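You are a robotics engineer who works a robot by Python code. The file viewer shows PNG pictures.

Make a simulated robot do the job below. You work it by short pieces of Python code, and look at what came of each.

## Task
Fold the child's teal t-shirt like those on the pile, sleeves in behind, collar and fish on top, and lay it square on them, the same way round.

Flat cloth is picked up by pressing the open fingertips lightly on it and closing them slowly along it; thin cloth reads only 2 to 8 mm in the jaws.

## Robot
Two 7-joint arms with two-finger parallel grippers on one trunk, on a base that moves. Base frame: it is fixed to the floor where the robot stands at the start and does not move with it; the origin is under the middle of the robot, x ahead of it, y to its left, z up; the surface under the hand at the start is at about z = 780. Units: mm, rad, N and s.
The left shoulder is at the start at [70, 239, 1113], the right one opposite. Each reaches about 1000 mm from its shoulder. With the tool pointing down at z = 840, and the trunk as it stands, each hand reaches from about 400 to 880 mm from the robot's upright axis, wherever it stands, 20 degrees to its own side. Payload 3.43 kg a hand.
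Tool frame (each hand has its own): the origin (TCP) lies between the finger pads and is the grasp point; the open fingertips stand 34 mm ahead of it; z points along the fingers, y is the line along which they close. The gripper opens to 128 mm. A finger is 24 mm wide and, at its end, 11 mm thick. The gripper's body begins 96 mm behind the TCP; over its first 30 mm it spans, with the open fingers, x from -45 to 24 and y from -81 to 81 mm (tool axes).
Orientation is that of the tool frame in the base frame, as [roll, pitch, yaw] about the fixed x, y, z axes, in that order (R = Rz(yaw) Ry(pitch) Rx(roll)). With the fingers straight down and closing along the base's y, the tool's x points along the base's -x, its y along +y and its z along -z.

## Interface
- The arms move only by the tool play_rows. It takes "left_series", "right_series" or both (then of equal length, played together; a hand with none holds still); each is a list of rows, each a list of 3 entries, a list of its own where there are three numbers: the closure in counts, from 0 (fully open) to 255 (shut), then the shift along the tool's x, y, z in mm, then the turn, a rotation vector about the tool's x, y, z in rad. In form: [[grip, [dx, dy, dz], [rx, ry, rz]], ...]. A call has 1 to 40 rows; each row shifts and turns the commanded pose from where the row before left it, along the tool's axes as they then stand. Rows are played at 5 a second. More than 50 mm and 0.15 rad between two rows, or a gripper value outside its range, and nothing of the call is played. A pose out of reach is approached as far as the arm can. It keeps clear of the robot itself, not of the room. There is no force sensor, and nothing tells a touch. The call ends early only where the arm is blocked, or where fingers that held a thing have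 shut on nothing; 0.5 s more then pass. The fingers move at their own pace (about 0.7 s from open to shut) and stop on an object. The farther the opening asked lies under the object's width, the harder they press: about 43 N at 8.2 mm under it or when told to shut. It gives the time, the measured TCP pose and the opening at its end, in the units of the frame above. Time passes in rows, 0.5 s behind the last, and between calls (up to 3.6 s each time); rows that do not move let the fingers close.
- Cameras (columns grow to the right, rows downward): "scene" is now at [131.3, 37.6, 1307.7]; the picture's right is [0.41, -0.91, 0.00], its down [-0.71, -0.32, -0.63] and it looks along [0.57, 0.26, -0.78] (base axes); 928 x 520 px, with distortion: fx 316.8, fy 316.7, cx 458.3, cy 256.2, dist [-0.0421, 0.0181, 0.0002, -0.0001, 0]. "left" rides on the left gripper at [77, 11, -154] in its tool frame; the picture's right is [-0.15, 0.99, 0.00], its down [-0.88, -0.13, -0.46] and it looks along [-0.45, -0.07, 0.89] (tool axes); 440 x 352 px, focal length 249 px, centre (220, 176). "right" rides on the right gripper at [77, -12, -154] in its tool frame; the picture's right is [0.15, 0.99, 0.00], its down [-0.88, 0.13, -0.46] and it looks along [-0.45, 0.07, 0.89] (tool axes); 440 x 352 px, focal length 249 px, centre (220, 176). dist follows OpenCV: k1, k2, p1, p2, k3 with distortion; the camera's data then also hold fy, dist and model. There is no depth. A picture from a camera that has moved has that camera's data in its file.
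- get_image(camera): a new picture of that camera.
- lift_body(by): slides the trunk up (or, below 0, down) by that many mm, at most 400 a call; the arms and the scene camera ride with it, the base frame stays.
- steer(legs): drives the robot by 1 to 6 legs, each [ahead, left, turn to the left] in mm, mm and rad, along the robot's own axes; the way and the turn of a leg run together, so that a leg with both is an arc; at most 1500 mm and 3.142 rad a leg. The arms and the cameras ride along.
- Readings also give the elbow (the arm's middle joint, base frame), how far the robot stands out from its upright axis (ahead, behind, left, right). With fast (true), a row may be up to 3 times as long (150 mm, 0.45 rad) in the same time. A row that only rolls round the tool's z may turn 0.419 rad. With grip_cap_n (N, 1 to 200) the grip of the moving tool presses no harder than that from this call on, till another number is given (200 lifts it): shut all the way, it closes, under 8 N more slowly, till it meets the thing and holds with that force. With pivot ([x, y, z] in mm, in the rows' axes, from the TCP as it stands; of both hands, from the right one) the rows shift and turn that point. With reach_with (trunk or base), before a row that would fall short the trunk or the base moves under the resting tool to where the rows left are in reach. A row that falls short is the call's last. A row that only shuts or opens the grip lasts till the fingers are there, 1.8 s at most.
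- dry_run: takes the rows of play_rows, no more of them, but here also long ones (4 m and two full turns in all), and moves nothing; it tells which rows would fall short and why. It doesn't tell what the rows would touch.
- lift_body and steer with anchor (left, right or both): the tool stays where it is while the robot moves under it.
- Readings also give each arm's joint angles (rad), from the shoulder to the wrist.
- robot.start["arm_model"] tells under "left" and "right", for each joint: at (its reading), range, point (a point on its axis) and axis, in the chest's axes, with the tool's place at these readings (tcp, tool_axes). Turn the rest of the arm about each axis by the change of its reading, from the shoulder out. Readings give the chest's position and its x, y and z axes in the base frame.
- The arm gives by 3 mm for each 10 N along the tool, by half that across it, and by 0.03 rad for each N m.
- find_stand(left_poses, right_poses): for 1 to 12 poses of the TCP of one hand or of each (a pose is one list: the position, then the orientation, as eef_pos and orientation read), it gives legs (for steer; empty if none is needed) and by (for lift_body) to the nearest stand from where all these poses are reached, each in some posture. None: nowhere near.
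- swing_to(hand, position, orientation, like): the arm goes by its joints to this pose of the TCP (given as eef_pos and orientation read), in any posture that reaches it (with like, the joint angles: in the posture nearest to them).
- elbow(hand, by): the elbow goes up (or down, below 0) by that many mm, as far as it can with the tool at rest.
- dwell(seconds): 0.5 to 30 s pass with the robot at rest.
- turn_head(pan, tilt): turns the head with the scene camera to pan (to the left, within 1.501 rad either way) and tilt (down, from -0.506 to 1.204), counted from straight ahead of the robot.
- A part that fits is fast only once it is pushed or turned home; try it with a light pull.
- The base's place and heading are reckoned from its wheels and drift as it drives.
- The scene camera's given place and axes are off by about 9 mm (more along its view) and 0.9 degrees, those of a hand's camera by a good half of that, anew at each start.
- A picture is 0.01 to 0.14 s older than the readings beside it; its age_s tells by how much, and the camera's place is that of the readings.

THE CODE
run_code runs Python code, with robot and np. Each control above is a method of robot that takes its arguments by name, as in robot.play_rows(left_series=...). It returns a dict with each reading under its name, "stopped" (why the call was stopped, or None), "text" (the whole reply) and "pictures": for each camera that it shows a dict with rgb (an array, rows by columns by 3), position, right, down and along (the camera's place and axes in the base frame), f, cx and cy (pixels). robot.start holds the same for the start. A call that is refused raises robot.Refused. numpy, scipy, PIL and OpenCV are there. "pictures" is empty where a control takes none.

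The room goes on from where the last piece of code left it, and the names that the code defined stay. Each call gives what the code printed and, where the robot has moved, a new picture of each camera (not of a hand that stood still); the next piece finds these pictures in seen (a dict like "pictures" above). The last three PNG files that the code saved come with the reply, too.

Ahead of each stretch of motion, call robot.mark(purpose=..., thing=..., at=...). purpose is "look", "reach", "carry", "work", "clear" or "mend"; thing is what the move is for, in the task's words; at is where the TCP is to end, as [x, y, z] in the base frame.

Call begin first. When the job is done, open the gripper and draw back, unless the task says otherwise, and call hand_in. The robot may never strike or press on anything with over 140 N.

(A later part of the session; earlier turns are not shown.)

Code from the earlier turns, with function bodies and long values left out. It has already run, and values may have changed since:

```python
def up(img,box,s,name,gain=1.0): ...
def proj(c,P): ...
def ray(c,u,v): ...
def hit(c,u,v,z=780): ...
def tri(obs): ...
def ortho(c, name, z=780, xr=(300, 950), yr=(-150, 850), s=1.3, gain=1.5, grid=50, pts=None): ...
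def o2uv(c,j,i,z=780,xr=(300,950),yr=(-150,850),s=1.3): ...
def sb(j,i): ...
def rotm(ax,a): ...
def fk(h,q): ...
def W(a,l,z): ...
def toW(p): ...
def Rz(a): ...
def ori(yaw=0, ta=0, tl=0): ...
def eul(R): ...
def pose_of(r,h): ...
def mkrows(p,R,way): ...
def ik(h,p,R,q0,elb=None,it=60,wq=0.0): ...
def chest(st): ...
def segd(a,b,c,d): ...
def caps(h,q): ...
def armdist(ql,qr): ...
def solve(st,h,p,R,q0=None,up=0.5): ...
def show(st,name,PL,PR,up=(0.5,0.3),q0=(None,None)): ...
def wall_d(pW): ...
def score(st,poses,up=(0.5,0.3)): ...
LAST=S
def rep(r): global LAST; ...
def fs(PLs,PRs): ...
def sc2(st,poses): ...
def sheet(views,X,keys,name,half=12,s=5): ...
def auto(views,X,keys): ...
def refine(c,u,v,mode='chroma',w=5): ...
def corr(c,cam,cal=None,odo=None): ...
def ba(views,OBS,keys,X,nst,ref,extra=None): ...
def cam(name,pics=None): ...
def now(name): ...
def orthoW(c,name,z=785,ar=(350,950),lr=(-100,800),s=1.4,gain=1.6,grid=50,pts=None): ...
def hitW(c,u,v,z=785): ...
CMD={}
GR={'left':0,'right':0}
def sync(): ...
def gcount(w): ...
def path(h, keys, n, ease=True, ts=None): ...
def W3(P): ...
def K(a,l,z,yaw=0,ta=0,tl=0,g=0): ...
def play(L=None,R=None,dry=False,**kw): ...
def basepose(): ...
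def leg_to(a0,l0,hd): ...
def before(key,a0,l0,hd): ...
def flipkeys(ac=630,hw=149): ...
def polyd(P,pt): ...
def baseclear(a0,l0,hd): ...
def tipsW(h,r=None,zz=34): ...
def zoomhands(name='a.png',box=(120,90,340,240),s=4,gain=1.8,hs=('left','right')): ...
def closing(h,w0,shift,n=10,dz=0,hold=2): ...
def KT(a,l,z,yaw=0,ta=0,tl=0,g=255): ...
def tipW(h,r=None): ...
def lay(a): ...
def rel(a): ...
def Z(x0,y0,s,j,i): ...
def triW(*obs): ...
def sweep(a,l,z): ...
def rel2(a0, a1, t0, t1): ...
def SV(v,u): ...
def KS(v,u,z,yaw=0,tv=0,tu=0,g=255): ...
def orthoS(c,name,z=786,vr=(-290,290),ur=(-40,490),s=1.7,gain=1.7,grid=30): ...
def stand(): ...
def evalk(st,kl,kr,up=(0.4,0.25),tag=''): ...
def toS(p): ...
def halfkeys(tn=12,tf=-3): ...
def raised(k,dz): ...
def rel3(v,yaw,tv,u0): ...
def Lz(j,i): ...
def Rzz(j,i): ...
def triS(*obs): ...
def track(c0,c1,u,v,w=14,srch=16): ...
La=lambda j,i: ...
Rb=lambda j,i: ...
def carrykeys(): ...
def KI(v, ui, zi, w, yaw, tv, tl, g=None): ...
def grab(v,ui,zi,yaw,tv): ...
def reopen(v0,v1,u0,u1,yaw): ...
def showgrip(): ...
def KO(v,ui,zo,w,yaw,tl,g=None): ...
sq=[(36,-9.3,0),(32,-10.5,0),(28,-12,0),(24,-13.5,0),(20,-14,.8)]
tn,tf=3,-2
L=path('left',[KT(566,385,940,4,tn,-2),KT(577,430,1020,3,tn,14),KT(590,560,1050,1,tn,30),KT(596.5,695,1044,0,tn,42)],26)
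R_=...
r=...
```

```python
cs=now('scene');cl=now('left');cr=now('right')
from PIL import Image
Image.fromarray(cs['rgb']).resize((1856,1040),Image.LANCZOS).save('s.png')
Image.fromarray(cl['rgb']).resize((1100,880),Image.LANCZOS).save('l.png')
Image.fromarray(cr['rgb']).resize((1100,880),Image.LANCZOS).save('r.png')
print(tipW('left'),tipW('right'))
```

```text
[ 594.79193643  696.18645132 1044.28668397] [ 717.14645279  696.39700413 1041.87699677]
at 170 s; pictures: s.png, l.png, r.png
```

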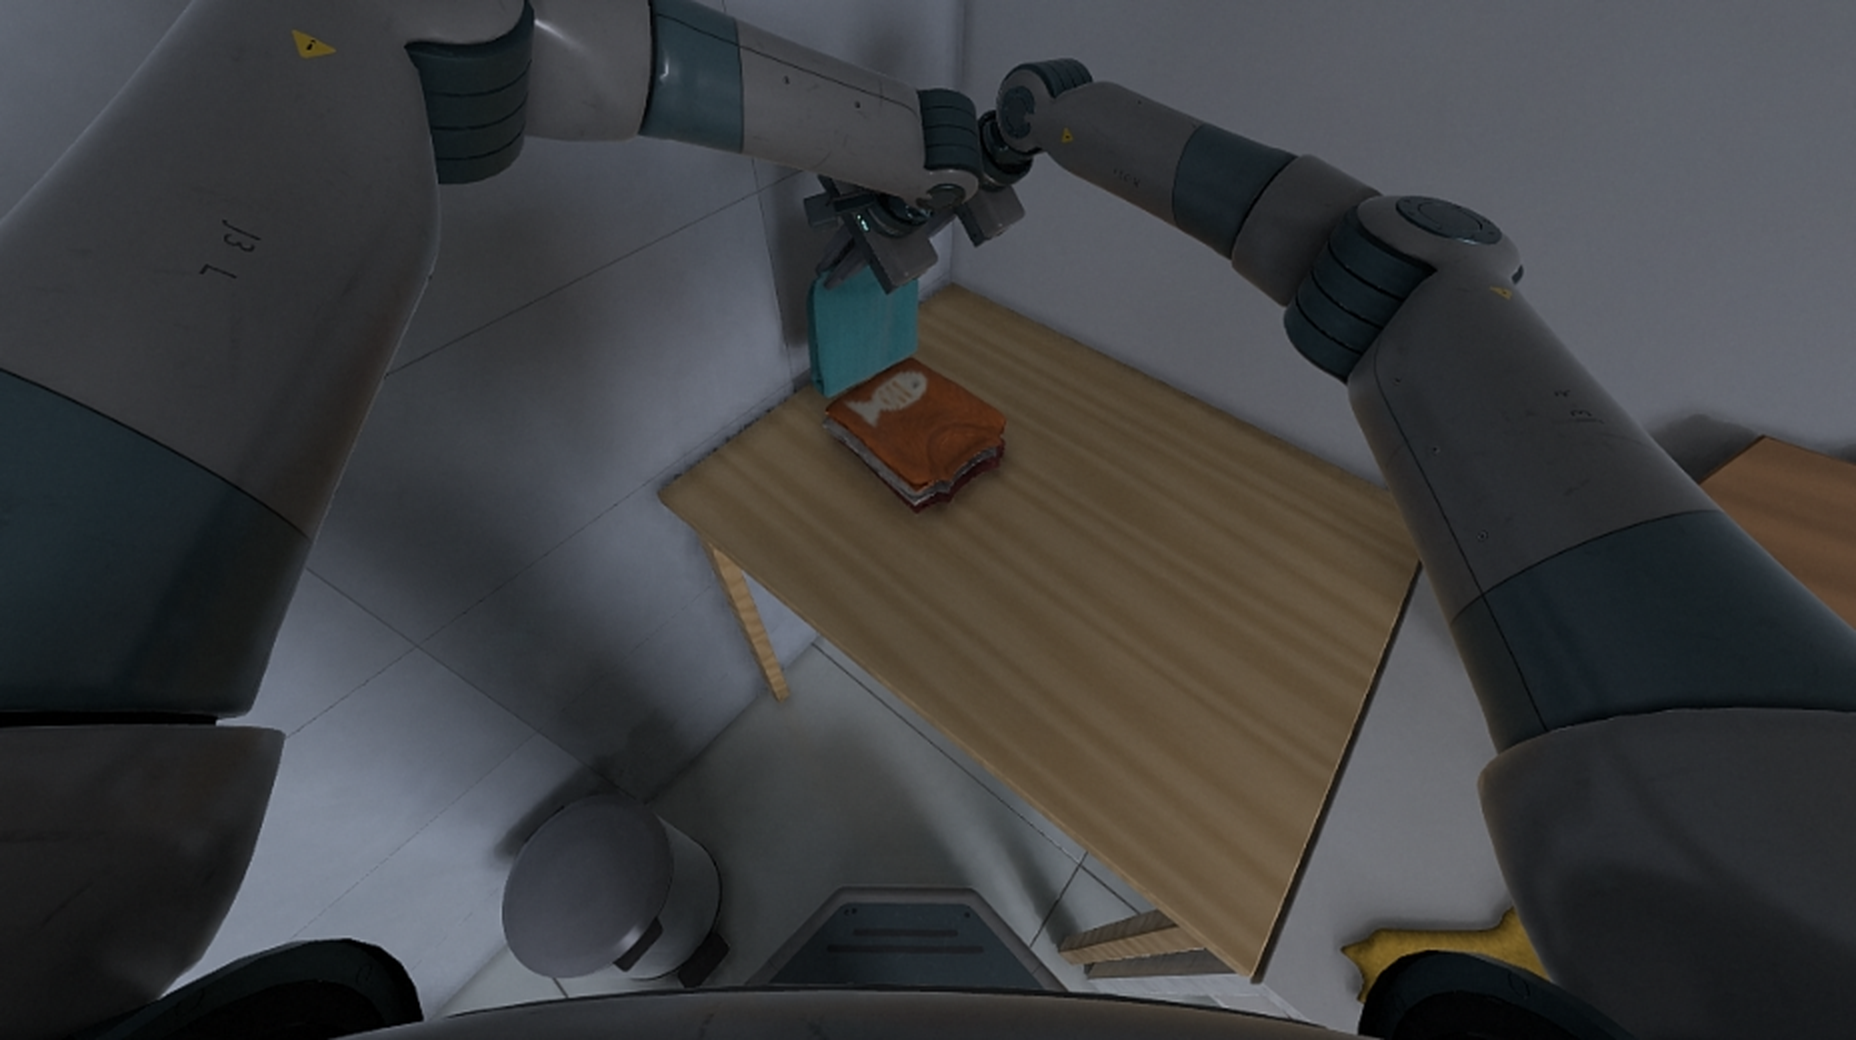

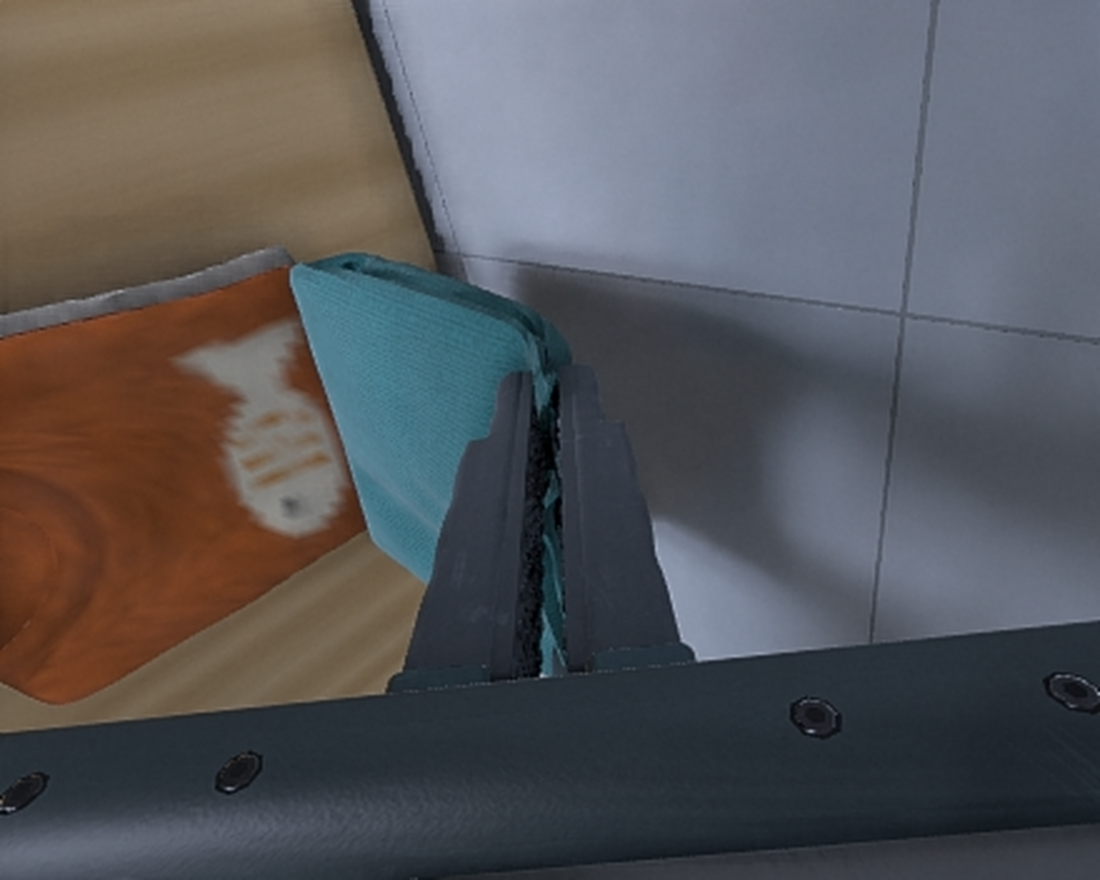

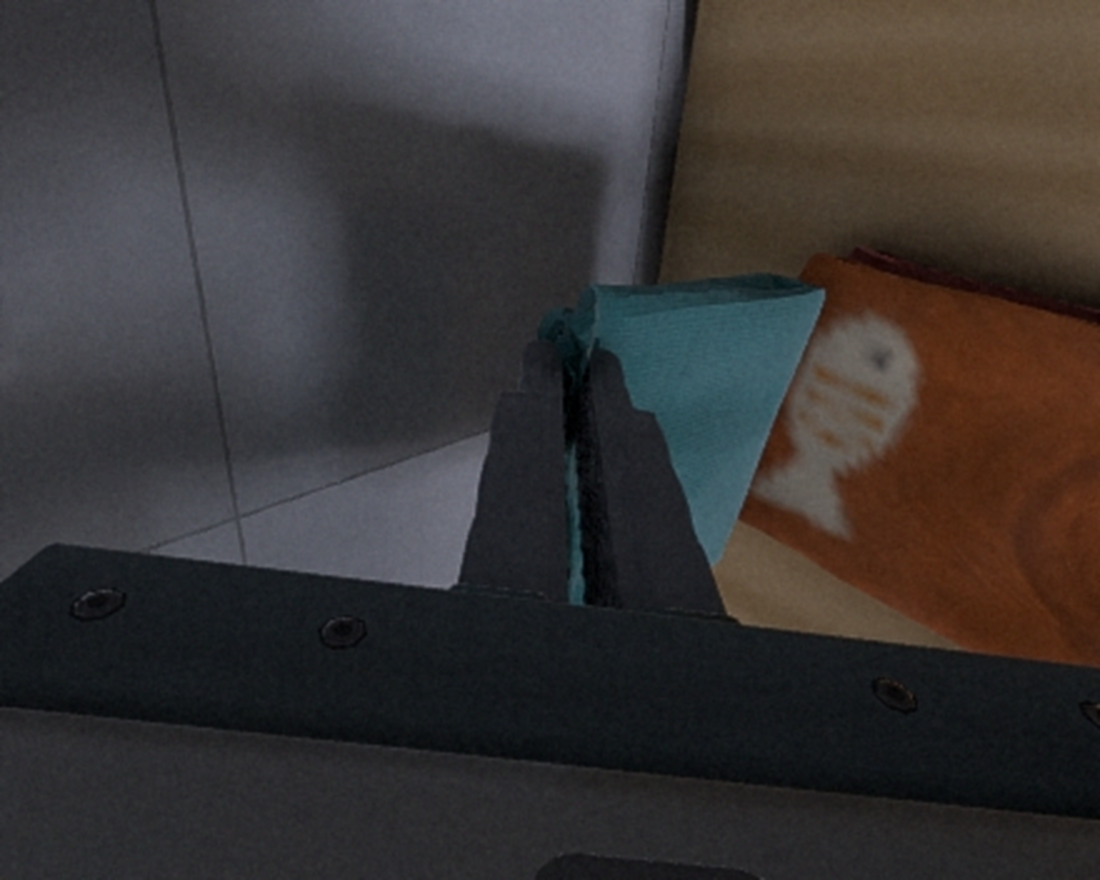

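```python
zl=lambda j,i: Z(0,0,2.5,j,i)
zs=lambda j,i: Z(0,0,2,j,i)
print('near',triW((cl,*zl(292,268)),(cr,*zl(720,560))))
print('far',triW((cl,*zl(370,540)),(cr,*zl(825,292))))
print('near+scene',triW((cl,*zl(292,268)),(cr,*zl(720,560)),(cs,*zs(828,397))))
print('far+scene',triW((cl,*zl(370,540)),(cr,*zl(825,292)),(cs,*zs(917,353))))
print('eye',triW((cl,*zl(291,505)),(cr,*zl(880,358))))
print('tail',triW((cl,*zl(175,360)),(cr,*zl(851,540))))
print('pile far corner fold', hitW(cr,*zl(815,254),838), hitW(cs,*zs(910,357),838))
print('pile near corner fold', hitW(cl,*zl(288,266),838), hitW(cs,*zs(826,408),838))
print('pile near side', hitW(cl,*zl(0,338),838), hitW(cr,*zl(740,520),838),hitW(cr,*zl(960,645),838))
print('pile far side', hitW(cl,*zl(365,532),838), hitW(cl,*zl(75,703),838),hitW(cr,*zl(1100,323),838))
up(cs['rgb'],(380,110,530,270),7,'s.png',1.7)
orthoW(cl,'a.png',838,(520,800),(440,780),3,1.3,20)
orthoW(cr,'b.png',838,(520,800),(440,780),3,1.8,20)
```

```text
near (array([564.3, 682.6, 880.7]), [array([-2.1,  0.5]), array([-1.6, -0.6])])
far (array([729.3, 679.6, 869.1]), [array([ 0.2, -0.1]), array([0.3, 0.1])])
near+scene (array([564.7, 682.5, 882.2]), [array([-1.6,  1.1]), array([-1.9, -0.3]), array([0.1, 0.3])])
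far+scene (array([729.6, 679.3, 868.7]), [array([-0. ,  0.1]), array([ 0.7, -0.2]), array([-0.3, -0.1])])
eye (array([699.7, 651.2, 839.2]), [array([-0.4,  0.2]), array([-0.5, -0.1])])
tail (array([597.1, 627.1, 842.5]), [array([-1.5,  0.5]), array([-1.2, -0.5])])
pile far corner fold [740.02709931 701.31601081 838.        ] [742.54875451 706.23483581 838.        ]
pile near corner fold [570.90384475 697.74097482 838.        ] [576.44789675 708.22806332 838.        ]
pile near side [566.35126887 573.02069377 838.        ] [569.57793347 690.14017692 838.        ] [567.83349055 555.7513171  838.        ]
pile far side [743.53787486 687.32773916 838.        ] [746.85668049 518.14631348 838.        ] [743.74221057 576.53511754 838.        ]
at 170 s; pictures: s.png, a.png, b.png
```

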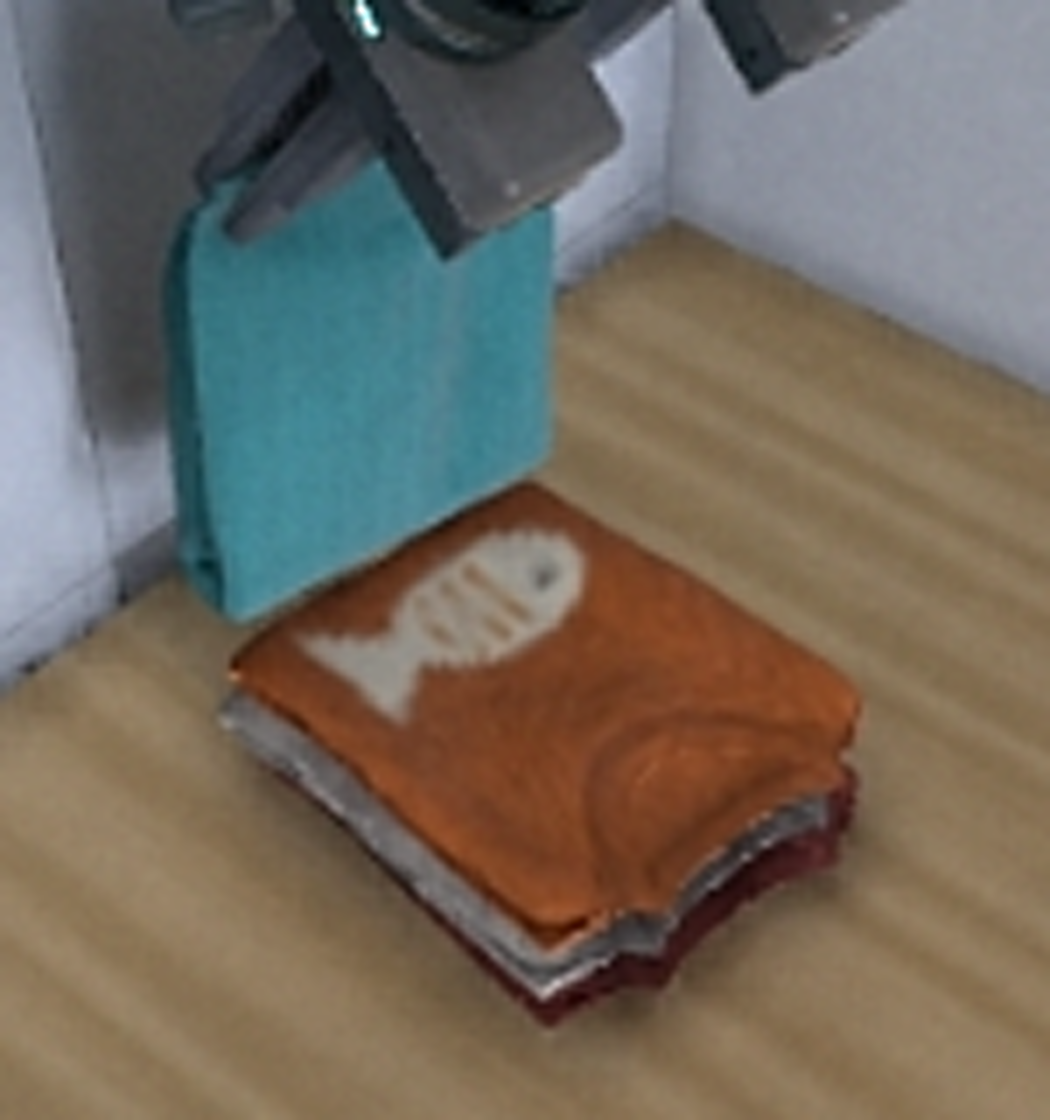

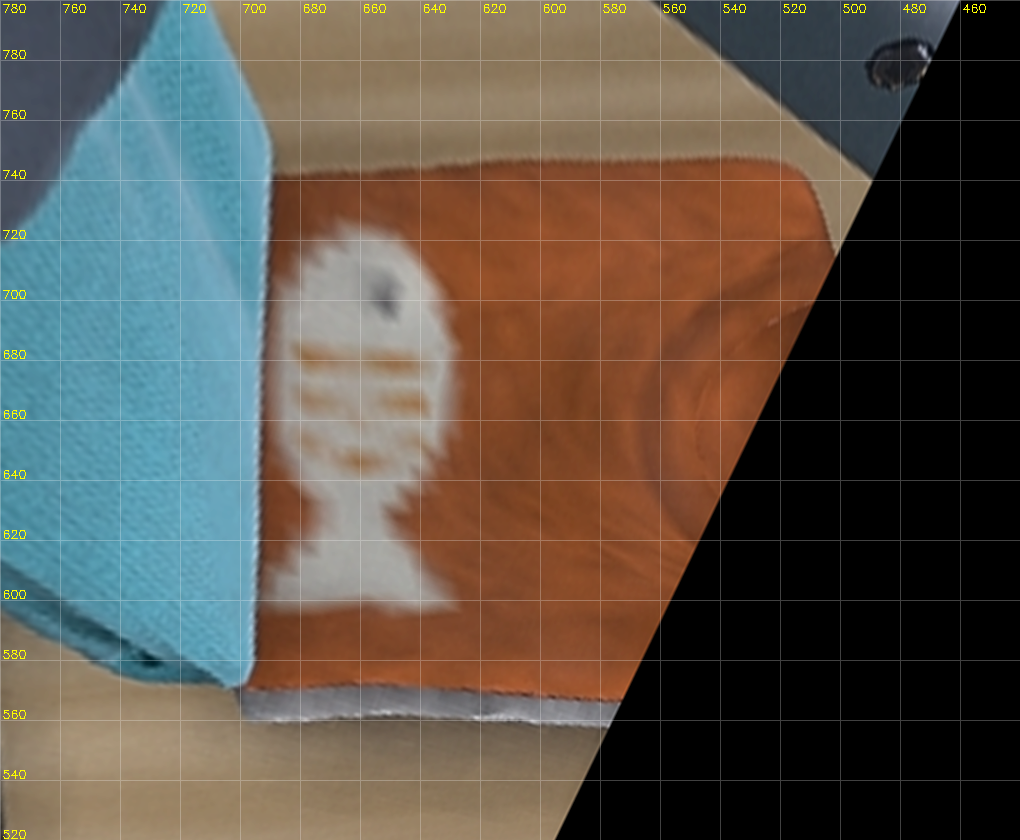

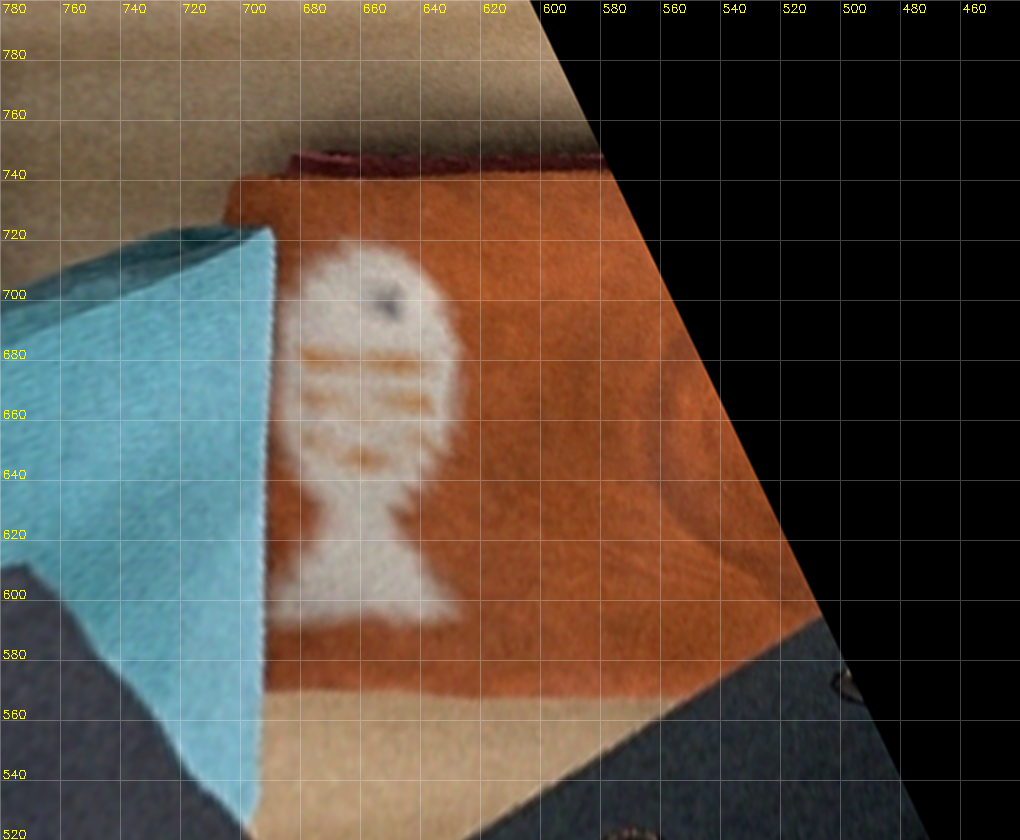

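```python
def laykeys(h,tlend=55,lc=697,zc=840,zend=860,p=1.68):
    a,yaw,ta,Rr={'left':(596.5,0,tn,163.5),'right':(718.5,-180,tf,172.5)}[h]
    ks=[KT(a,lc+14,zc+Rr+6,yaw,ta,42)]
    for x in (0.0,0.2,0.42,0.62,0.8,0.92):
        z=(1-x**p)**(1/p)
        ks.append(KT(a,lc-x*Rr,zc+4*x+z*Rr-2,yaw,ta,42+(tlend-42)*x))
    ks.append(KT(a,lc-Rr+2,zend,yaw,ta,tlend))
    return ks
for tle in (45,55,62):
    kl=laykeys('left',tle);kr=laykeys('right',tle)
    ts=[0,.2,.27,.39,.53,.67,.81,.92,1]
    L=path('left',kl,24,ts=ts);R=path('right',kr,24,ts=ts)
    r=play(L,R,dry=True)
for k in kl: print(toW(k[0]+34*k[1][:,2]).round(1))
```

```text
left_series max step 15.8 0.005
right_series max step 16.7 0.005
every row is in reach
left_series max step 16.3 0.02
right_series max step 17.1 0.02
every row is in reach
left_series max step 16.6 0.031
right_series max step 17.5 0.031
every row is in reach
[ 596.5  711.  1009.5]
[ 596.5  697.  1001.5]
[596.5 664.3 995.7]
[596.5 628.3 979.3]
[596.5 595.6 955.3]
[596.5 566.2 923. ]
[596.5 546.6 890.4]
[596.5 535.5 860. ]
at 170 s; pictures: scene
```

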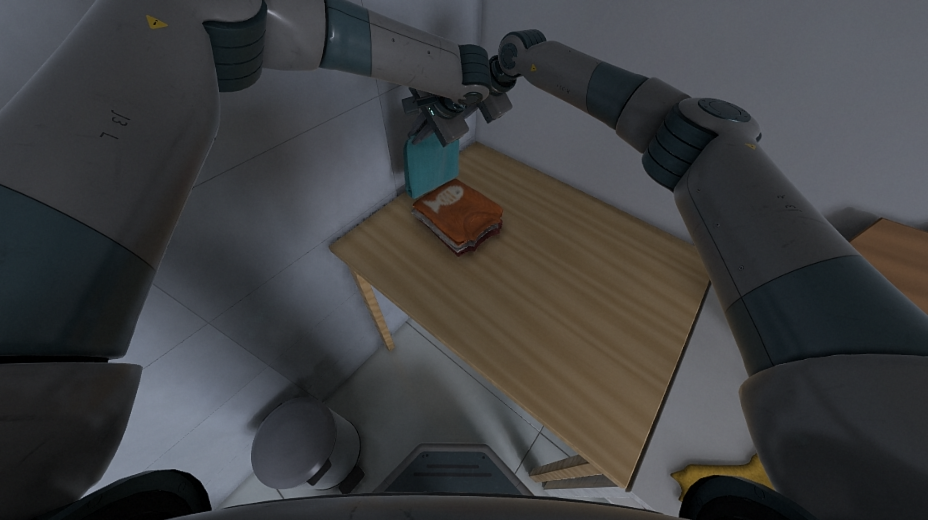

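```python
for tle in (45,55,62):
    kl=laykeys('left',tle);kr=laykeys('right',tle)
    for i in (0,4,7): evalk(stand(),kl[i],kr[i],tag=f'{tle}-{i}')
    evalk(stand(),KT(596.5,440,900,0,tn,tle),KT(718.5,430,900,-180,tf,tle),tag='out')
rep(LAST)
print(armdist(np.array(LAST['left_joint angles']),np.array(LAST['right_joint angles'])))
```

```text
45-0    L 0 [ 1.79  0.07 -2.16  1.23  1.26 -1.33  0.45] elb [ 273.  567. 1340.] wall 253 | R 0 [ 1.63  0.13 -1.95  0.77 -0.99  0.66  1.21] elb [ 633.  211. 1278.] | gap 37
45-4    L 0 [ 1.73 -0.06 -2.15  1.37  1.2  -1.46  0.73] elb [ 311.  529. 1313.] wall 295 | R 0 [ 1.67  0.46 -2.06  1.35 -1.35  0.39  1.57] elb [ 707.   91. 1285.] | gap 42
45-7    L 0 [ 1.56 -0.18 -2.2   1.3   1.11 -1.49  0.86] elb [ 341.  489. 1238.] wall 338 | R 0 [ 1.56  0.55 -2.17  1.44 -1.64  0.19  1.78] elb [ 720.   55. 1239.] | gap 42
out     L 0 [ 1.61 -0.3  -2.13  1.38  1.2  -1.62  0.96] elb [ 365.  443. 1263.] wall 386 | R 0 [ 1.72  0.75 -2.3   1.74 -2.01  0.17  2.12] elb [ 737.  -34. 1290.] | gap 42
55-0    L 0 [ 1.79  0.07 -2.16  1.23  1.26 -1.33  0.45] elb [ 273.  567. 1340.] wall 253 | R 0 [ 1.63  0.13 -1.95  0.77 -0.99  0.66  1.21] elb [ 633.  211. 1278.] | gap 37
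55-4    L 0 [ 1.69 -0.09 -2.16  1.37  1.11 -1.55  0.77] elb [ 320.  519. 1298.] wall 306 | R 0 [ 1.65  0.49 -2.09  1.4  -1.44  0.24  1.64] elb [ 713.   77. 1278.] | gap 42
55-7    L 0 [ 1.48 -0.24 -2.22  1.26  0.98 -1.63  0.89] elb [ 351.  466. 1209.] wall 362 | R 0 [ 1.43  0.63 -2.04  1.47 -2.41  0.07  2.39] elb [ 724.   20. 1196.] | gap 42
out     L 0 [ 1.52 -0.35 -2.13  1.32  1.05 -1.79  0.96] elb [ 373.  422. 1226.] wall 409 | R 0 [ 1.54  0.86 -2.12  1.75 -2.72  0.11  2.67] elb [ 739.  -76. 1237.] | gap 42
62-0    L 0 [ 1.79  0.07 -2.16  1.23  1.26 -1.33  0.45] elb [ 273.  567. 1340.] wall 253 | R 0 [ 1.63  0.13 -1.95  0.77 -0.99  0.66  1.21] elb [ 633.  211. 1278.] | gap 37
62-4    L 0 [ 1.67 -0.11 -2.17  1.37  1.05 -1.61  0.79] elb [ 326.  512. 1286.] wall 313 | R 0 [ 1.64  0.51 -2.11  1.42 -1.57  0.14  1.75] elb [ 716.   69. 1272.] | gap 42
62-7    L 0 [ 1.42 -0.27 -2.23  1.2   0.87 -1.73  0.89] elb [ 354.  451. 1183.] wall 378 | R 0 [ 1.24  0.68 -1.81  1.46 -2.55  0.04  2.36] elb [ 718.  -12. 1142.] | gap 42
out     L 0 [ 1.46 -0.39 -2.16  1.27  0.96 -1.88  0.95] elb [ 376.  404. 1202.] wall 427 | R 0 [ 1.3   0.93 -1.84  1.74 -2.74  0.08  2.52] elb [ 729. -111. 1178.] | gap 42
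stopped None t 169.1
left W [ 593.1  673.4 1069.5] w 5.9 q [ 1.87  0.07 -2.14  1.31  1.3  -1.38  0.49] elb [ 267.  566. 1373.] wall 253
right W [ 718.4  673.6 1067.1] w 5.9 q [ 1.51  0.25 -1.48  0.97 -1.56  0.87  1.44] elb [ 664.  178. 1239.] wall 685
base [85.2, 58.6, 0.896] chest [91.4, 68.5, 1262.0] [910.0, 300.0, 320.0, 390.0]
38.17474343374201
at 170 s; pictures: none, as the robot has not moved
```

```python
kl=laykeys('left',48,lc=698);kr=laykeys('right',48,lc=698)
robot.mark(purpose='carry',thing='folded teal t-shirt onto the pile',at=[float(x) for x in kl[-1][0]])
ts=[0,.36,.47,.66,.83,1]
L=path('left',kl[:5],16,ts=ts);R=path('right',kr[:5],16,ts=ts)
r=play(L,R)
cs=now('scene');cl=now('left');cr=now('right')
up(cs['rgb'],(380,130,540,280),7,'s.png',1.7)
zoomhands('a.png',(0,0,440,260),2.4,1.3)
```

```text
stopped None t 173.7
left W [593.4 573.5 978.7] w 5.9 q [ 1.76 -0.09 -2.2   1.42  1.21 -1.45  0.79] elb [ 315.  524. 1325.] wall 300
right W [718.6 568.3 986.2] w 5.9 q [ 1.38  0.55 -1.53  1.41 -1.76  0.69  1.65] elb [ 716.   60. 1190.] wall 808
base [85.1, 58.6, 0.896] chest [91.6, 67.7, 1262.1] [840.0, 300.0, 300.0, 510.0]
left meas-cmd [-1.3  1.2 -0.3] rot [ 0.001 -0.003 -0.001]
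right meas-cmd [-1.   1.6  0.9] rot [-0.004 -0.001  0.001]
at 175 s; pictures: scene, right, left, s.png, a.png
```

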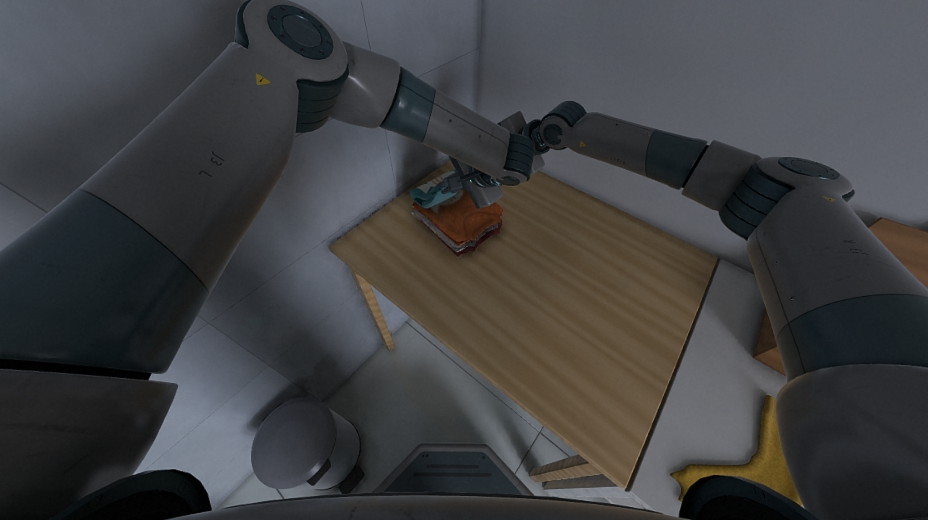

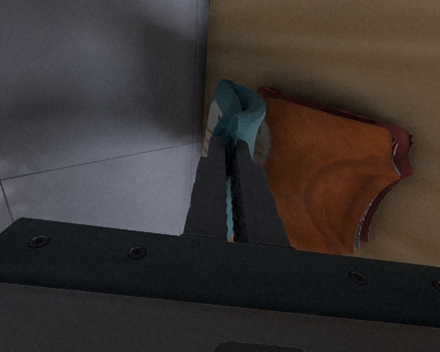

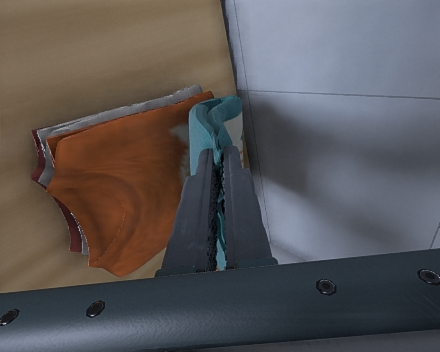

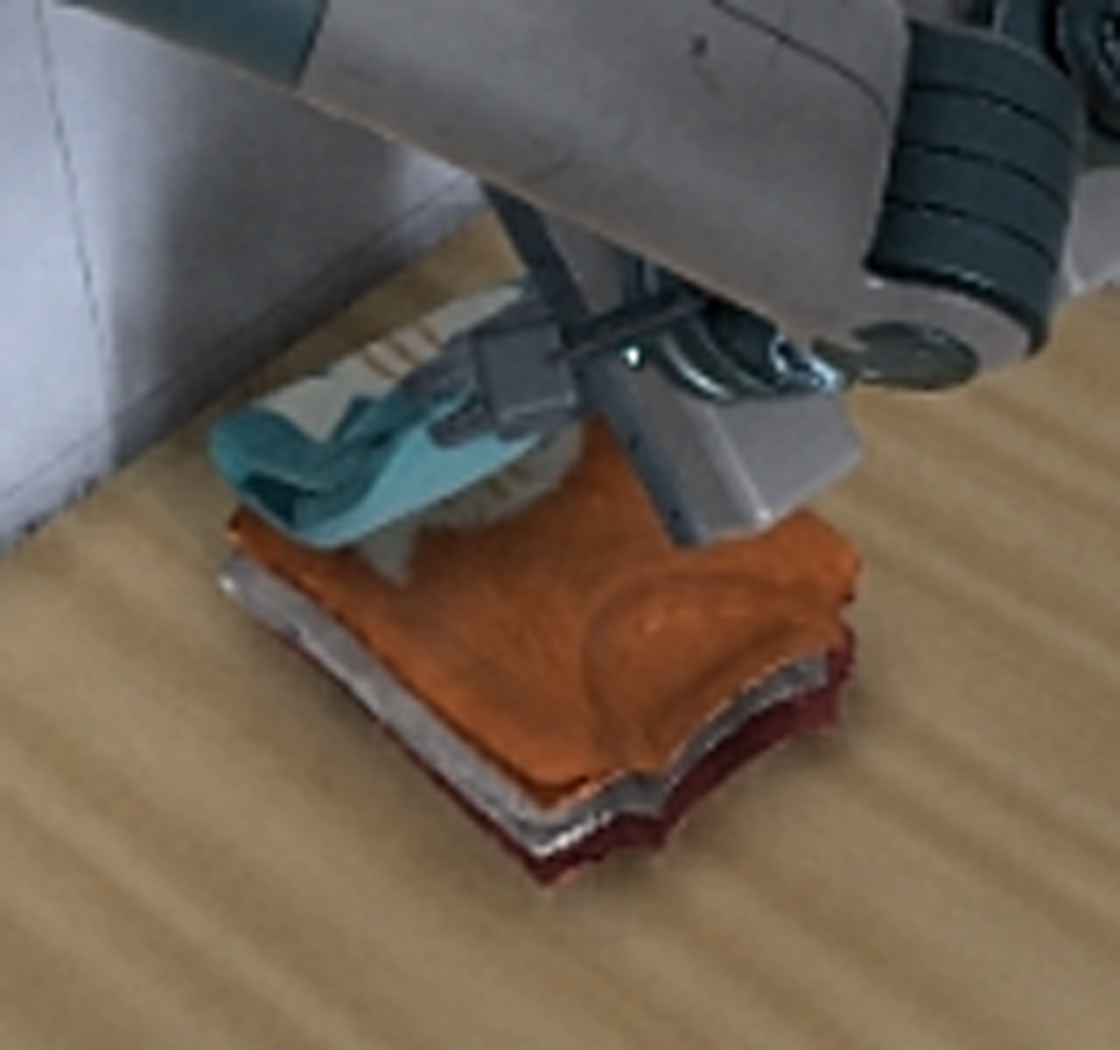

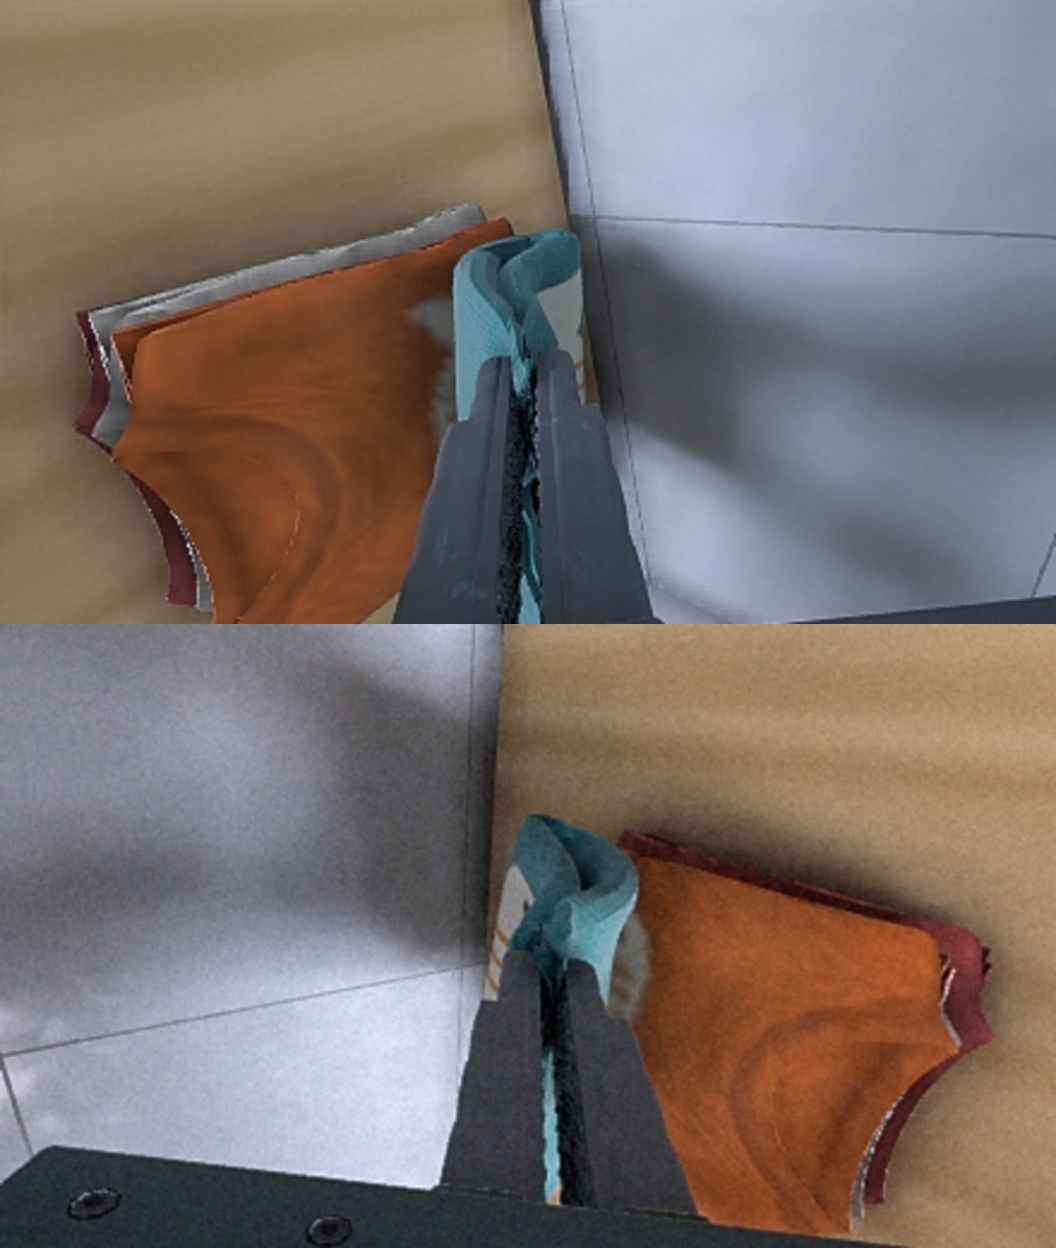

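```python
print(tipW('left'),tipW('right'),[toW(CMD[h][0]).round(1) for h in CMD],GR)
cs=now('scene');cl=now('left');cr=now('right')
za=lambda j,i: Z(0,0,2.4,j,i)
zb=lambda j,i: Z(0,0,2.4,j,i-624)
zs=lambda j,i: Z(380,130,7,j,i)
print('near fold corner',triW((cl,*za(570,233)),(cs,*zs(212,440))))
print('tail tip',triW((cl,*za(537,292)),(cs,*zs(320,440))))
print('pile near corner',triW((cl,*za(506,219)),(cs,*zs(232,520))))
for z in (845,855,865):
    print(z,'near',hitW(cl,*za(578,240),z).round(),'far',hitW(cr,*zb(527,818),z).round())
orthoW(cl,'a.png',852,(520,800),(440,780),3,1.3,20)
orthoW(cr,'b.png',852,(520,800),(440,780),3,1.8,20)
```

```text
[595.31130205 597.86525984 955.02099447] [717.45446348 592.53738729 962.38729278] [array([594.7, 572.3, 979. ]), array([719.7, 566.7, 985.3])] {'left': np.float64(255.0), 'right': np.float64(255.0)}
near fold corner (array([582.8, 723. , 867. ]), [array([0.3, 0. ]), array([0. , 0.1])])
tail tip (array([591.8, 663. , 898.2]), [array([1.1, 0. ]), array([0.2, 0.4])])
pile near corner (array([569.2, 695.8, 849.5]), [array([ 1. , -0.1]), array([0.2, 0.4])])
845 near [596. 754. 845.] far [742. 728. 845.]
855 near [592. 742. 855.] far [744. 718. 855.]
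865 near [589. 731. 865.] far [746. 708. 865.]
at 175 s; pictures: a.png, b.png
```

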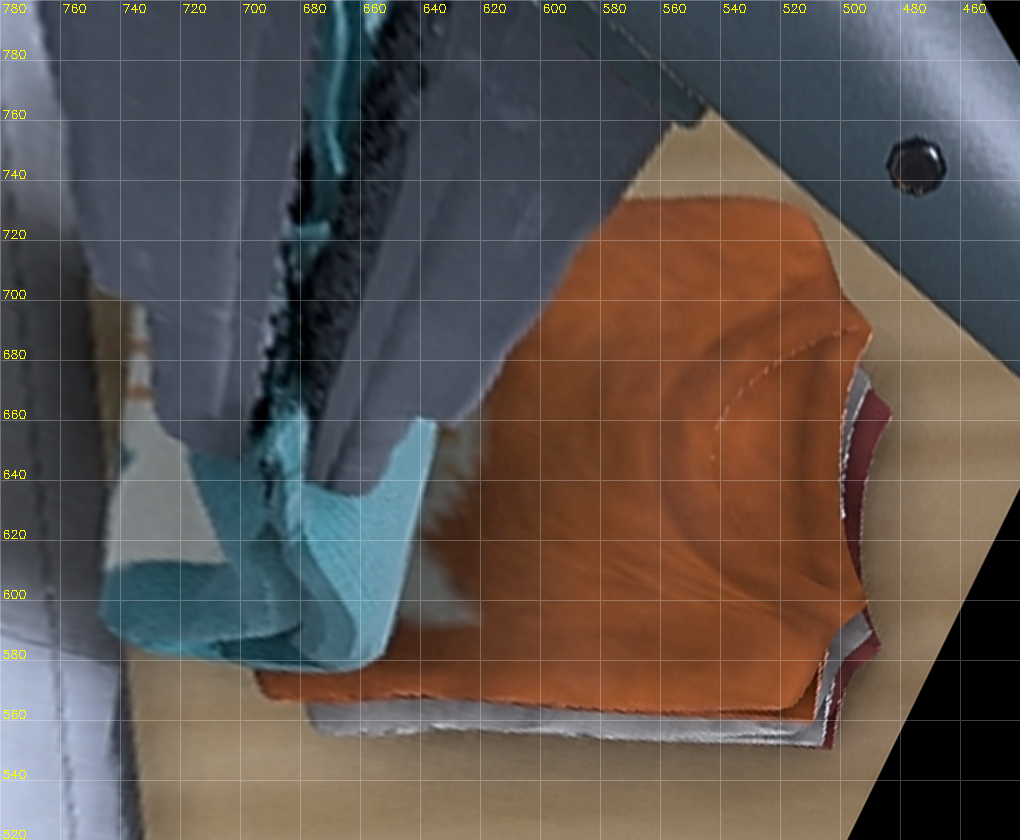

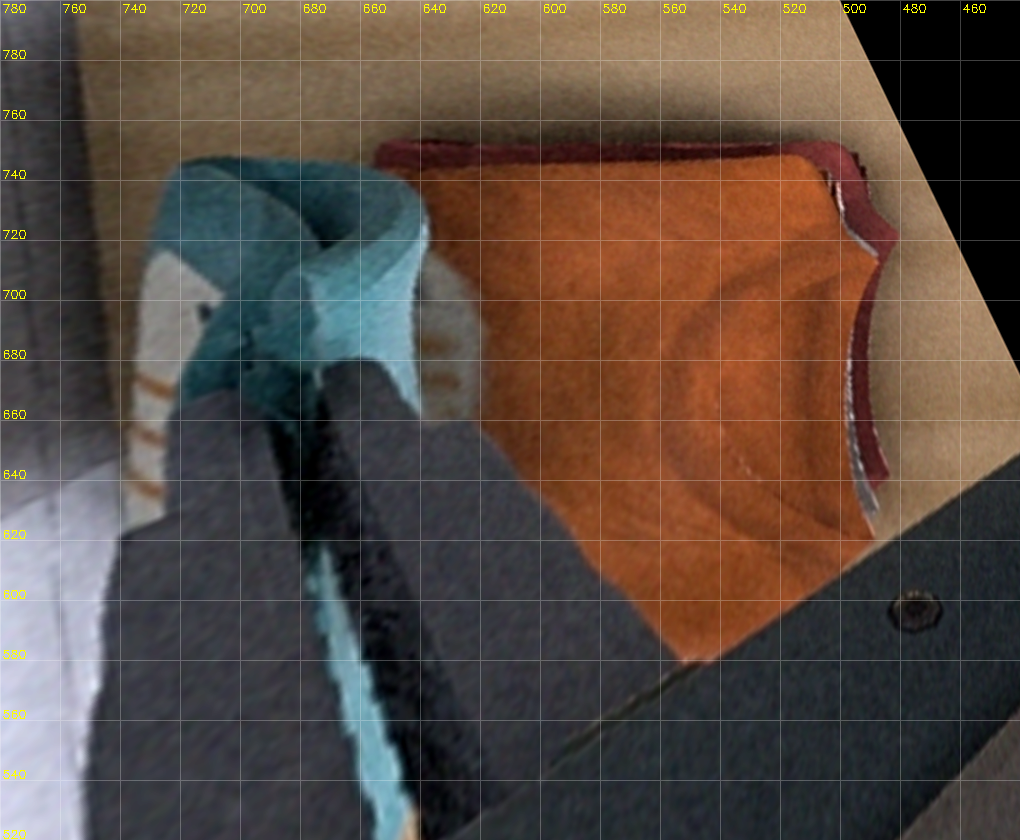

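```python
kl=[KT(595.5,566,922,0,tn,46.5),KT(595.5,545,890,0,tn,47.5),KT(595.5,534,863,0,tn,48)]
kr=[KT(717.5,561,927,-180,tf,46.5),KT(717.5,541,892,-180,tf,47.5),KT(717.5,531,863,-180,tf,48)]
robot.mark(purpose='carry',thing='folded teal t-shirt onto the pile',at=[float(x) for x in kl[-1][0]])
L=path('left',kl,11);R=path('right',kr,11)
d=play(L,R,dry=True)
if 'every row' in d['text']:
    r=play(L,R)
cs=now('scene');cl=now('left');cr=now('right')
up(cs['rgb'],(380,140,540,290),7,'s.png',1.7)
zoomhands('a.png',(0,0,440,260),2.4,1.3)
```

```text
left_series max step 13.7 0.006
right_series max step 14.2 0.006
every row is in reach
stopped None t 177.4
left W [592.5 510.  886.1] w 5.9 q [ 1.51 -0.16 -2.11  1.35  0.99 -1.61  0.87] elb [ 335.  500. 1217.] wall 327
right W [717.7 506.8 886.4] w 5.9 q [ 1.22  0.66 -1.57  1.5  -1.9   0.5   1.68] elb [ 717.    3. 1136.] wall 866
base [85.2, 58.6, 0.896] chest [91.8, 67.1, 1260.7] [790.0, 300.0, 310.0, 550.0]
left meas-cmd [-1.2  1.3  0.4] rot [-0.004 -0.002  0.   ]
right meas-cmd [-1.   1.1  0.7] rot [-0.002 -0.001  0.002]
at 177 s; pictures: scene, right, left, s.png, a.png
```

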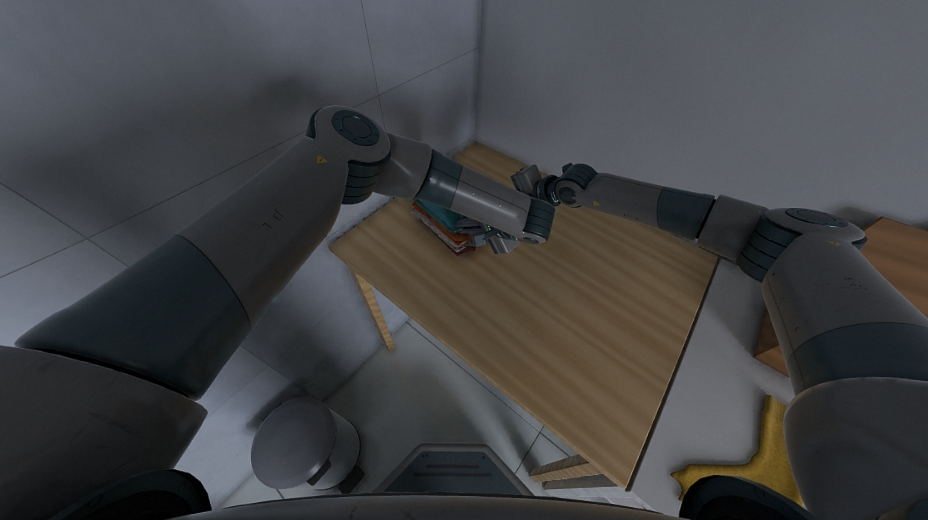

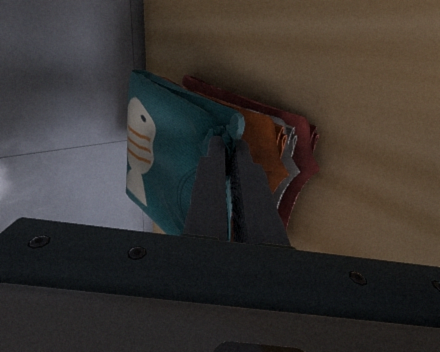

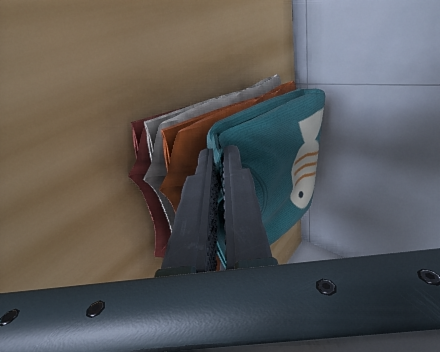

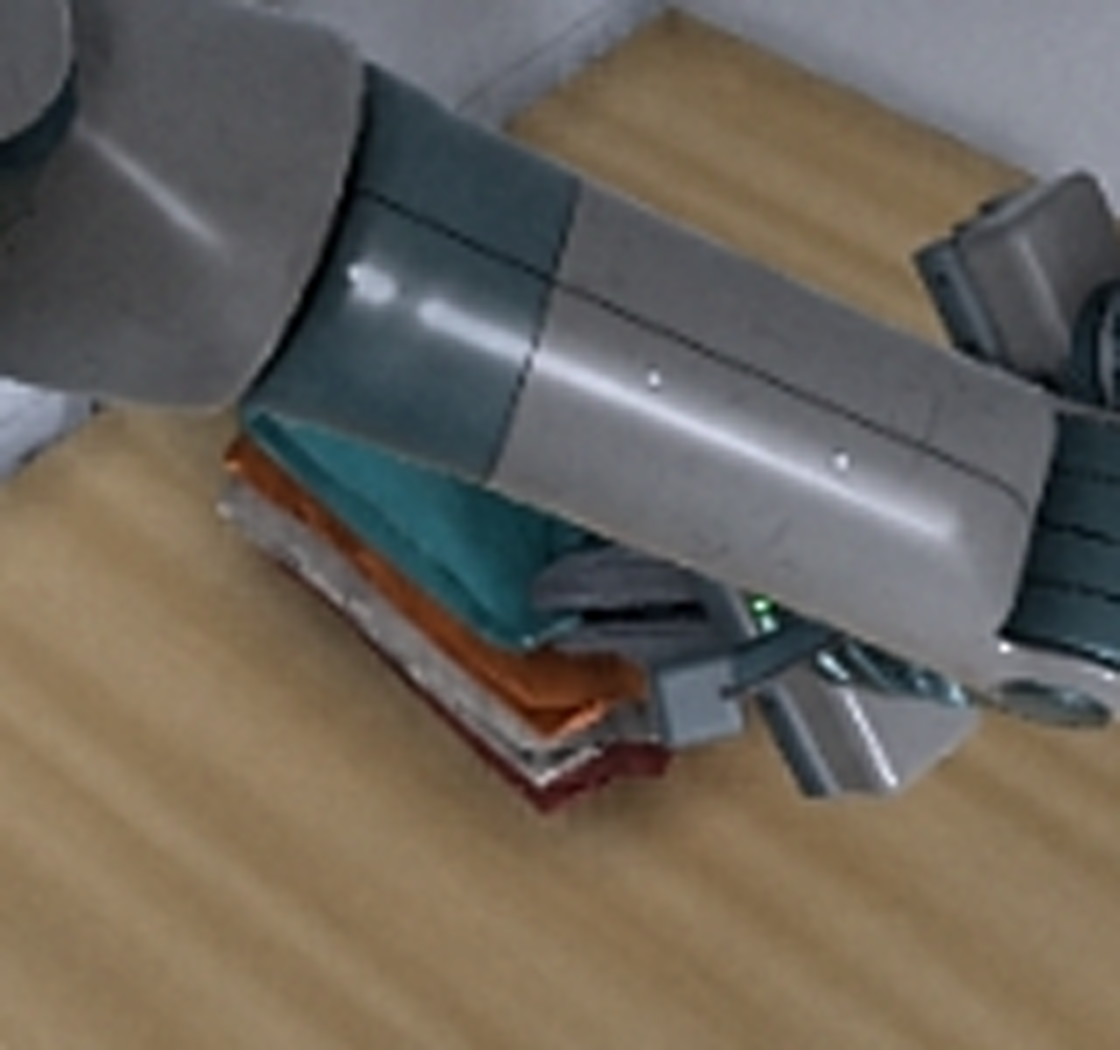

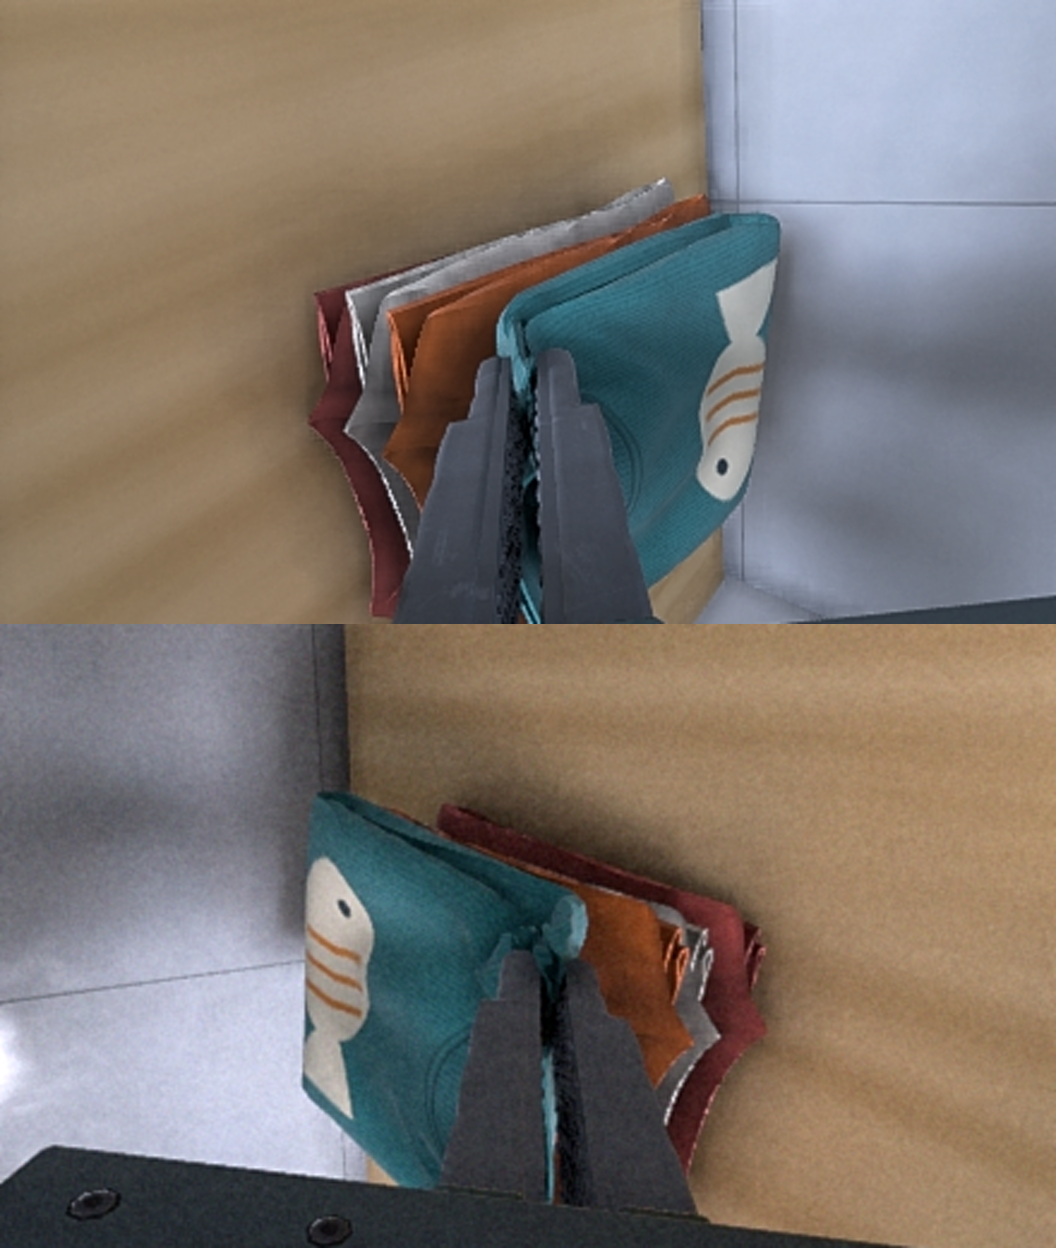

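```python
print('eye',triW((cl,*za(722,466)),(cr,*zb(345,908))))
print('tail a',triW((cl,*za(718,292)),(cr,*zb(352,1118))))
print('tail b',triW((cl,*za(776,261)),(cr,*zb(305,1075))))
print('near fold',triW((cl,*za(778,219)),(cr,*zb(303,1086))))
print('far fold',triW((cl,*za(728,520)),(cr,*zb(316,796))))
print('pile collar near', hitW(cl,*za(384,457),835),'far',hitW(cr,*zb(694,1045),835))
orthoW(cl,'a.png',864,(520,800),(440,780),3,1.3,20)
orthoW(cr,'b.png',864,(520,800),(440,780),3,1.8,20)
zoomhands('c.png',(170,105,280,215),6,1.5)
```

```text
eye (array([701.4, 660.9, 870. ]), [array([-0.2, -0. ]), array([-0.2, -0. ])])
tail a (array([595.5, 638.7, 877.3]), [array([-0.2,  0. ]), array([-0.1,  0. ])])
tail b (array([596.4, 686.9, 881.7]), [array([-0.4,  0. ]), array([-0.3,  0. ])])
near fold (array([580.3, 699. , 877.4]), [array([ 0.3, -0. ]), array([ 0.2, -0. ])])
far fold (array([747.9, 674.2, 872.5]), [array([2.8, 0.2]), array([3.7, 0.4])])
pile collar near [606.12512594 490.60864983 835.        ] far [707.70958534 486.99149628 835.        ]
at 177 s; pictures: a.png, b.png, c.png
```

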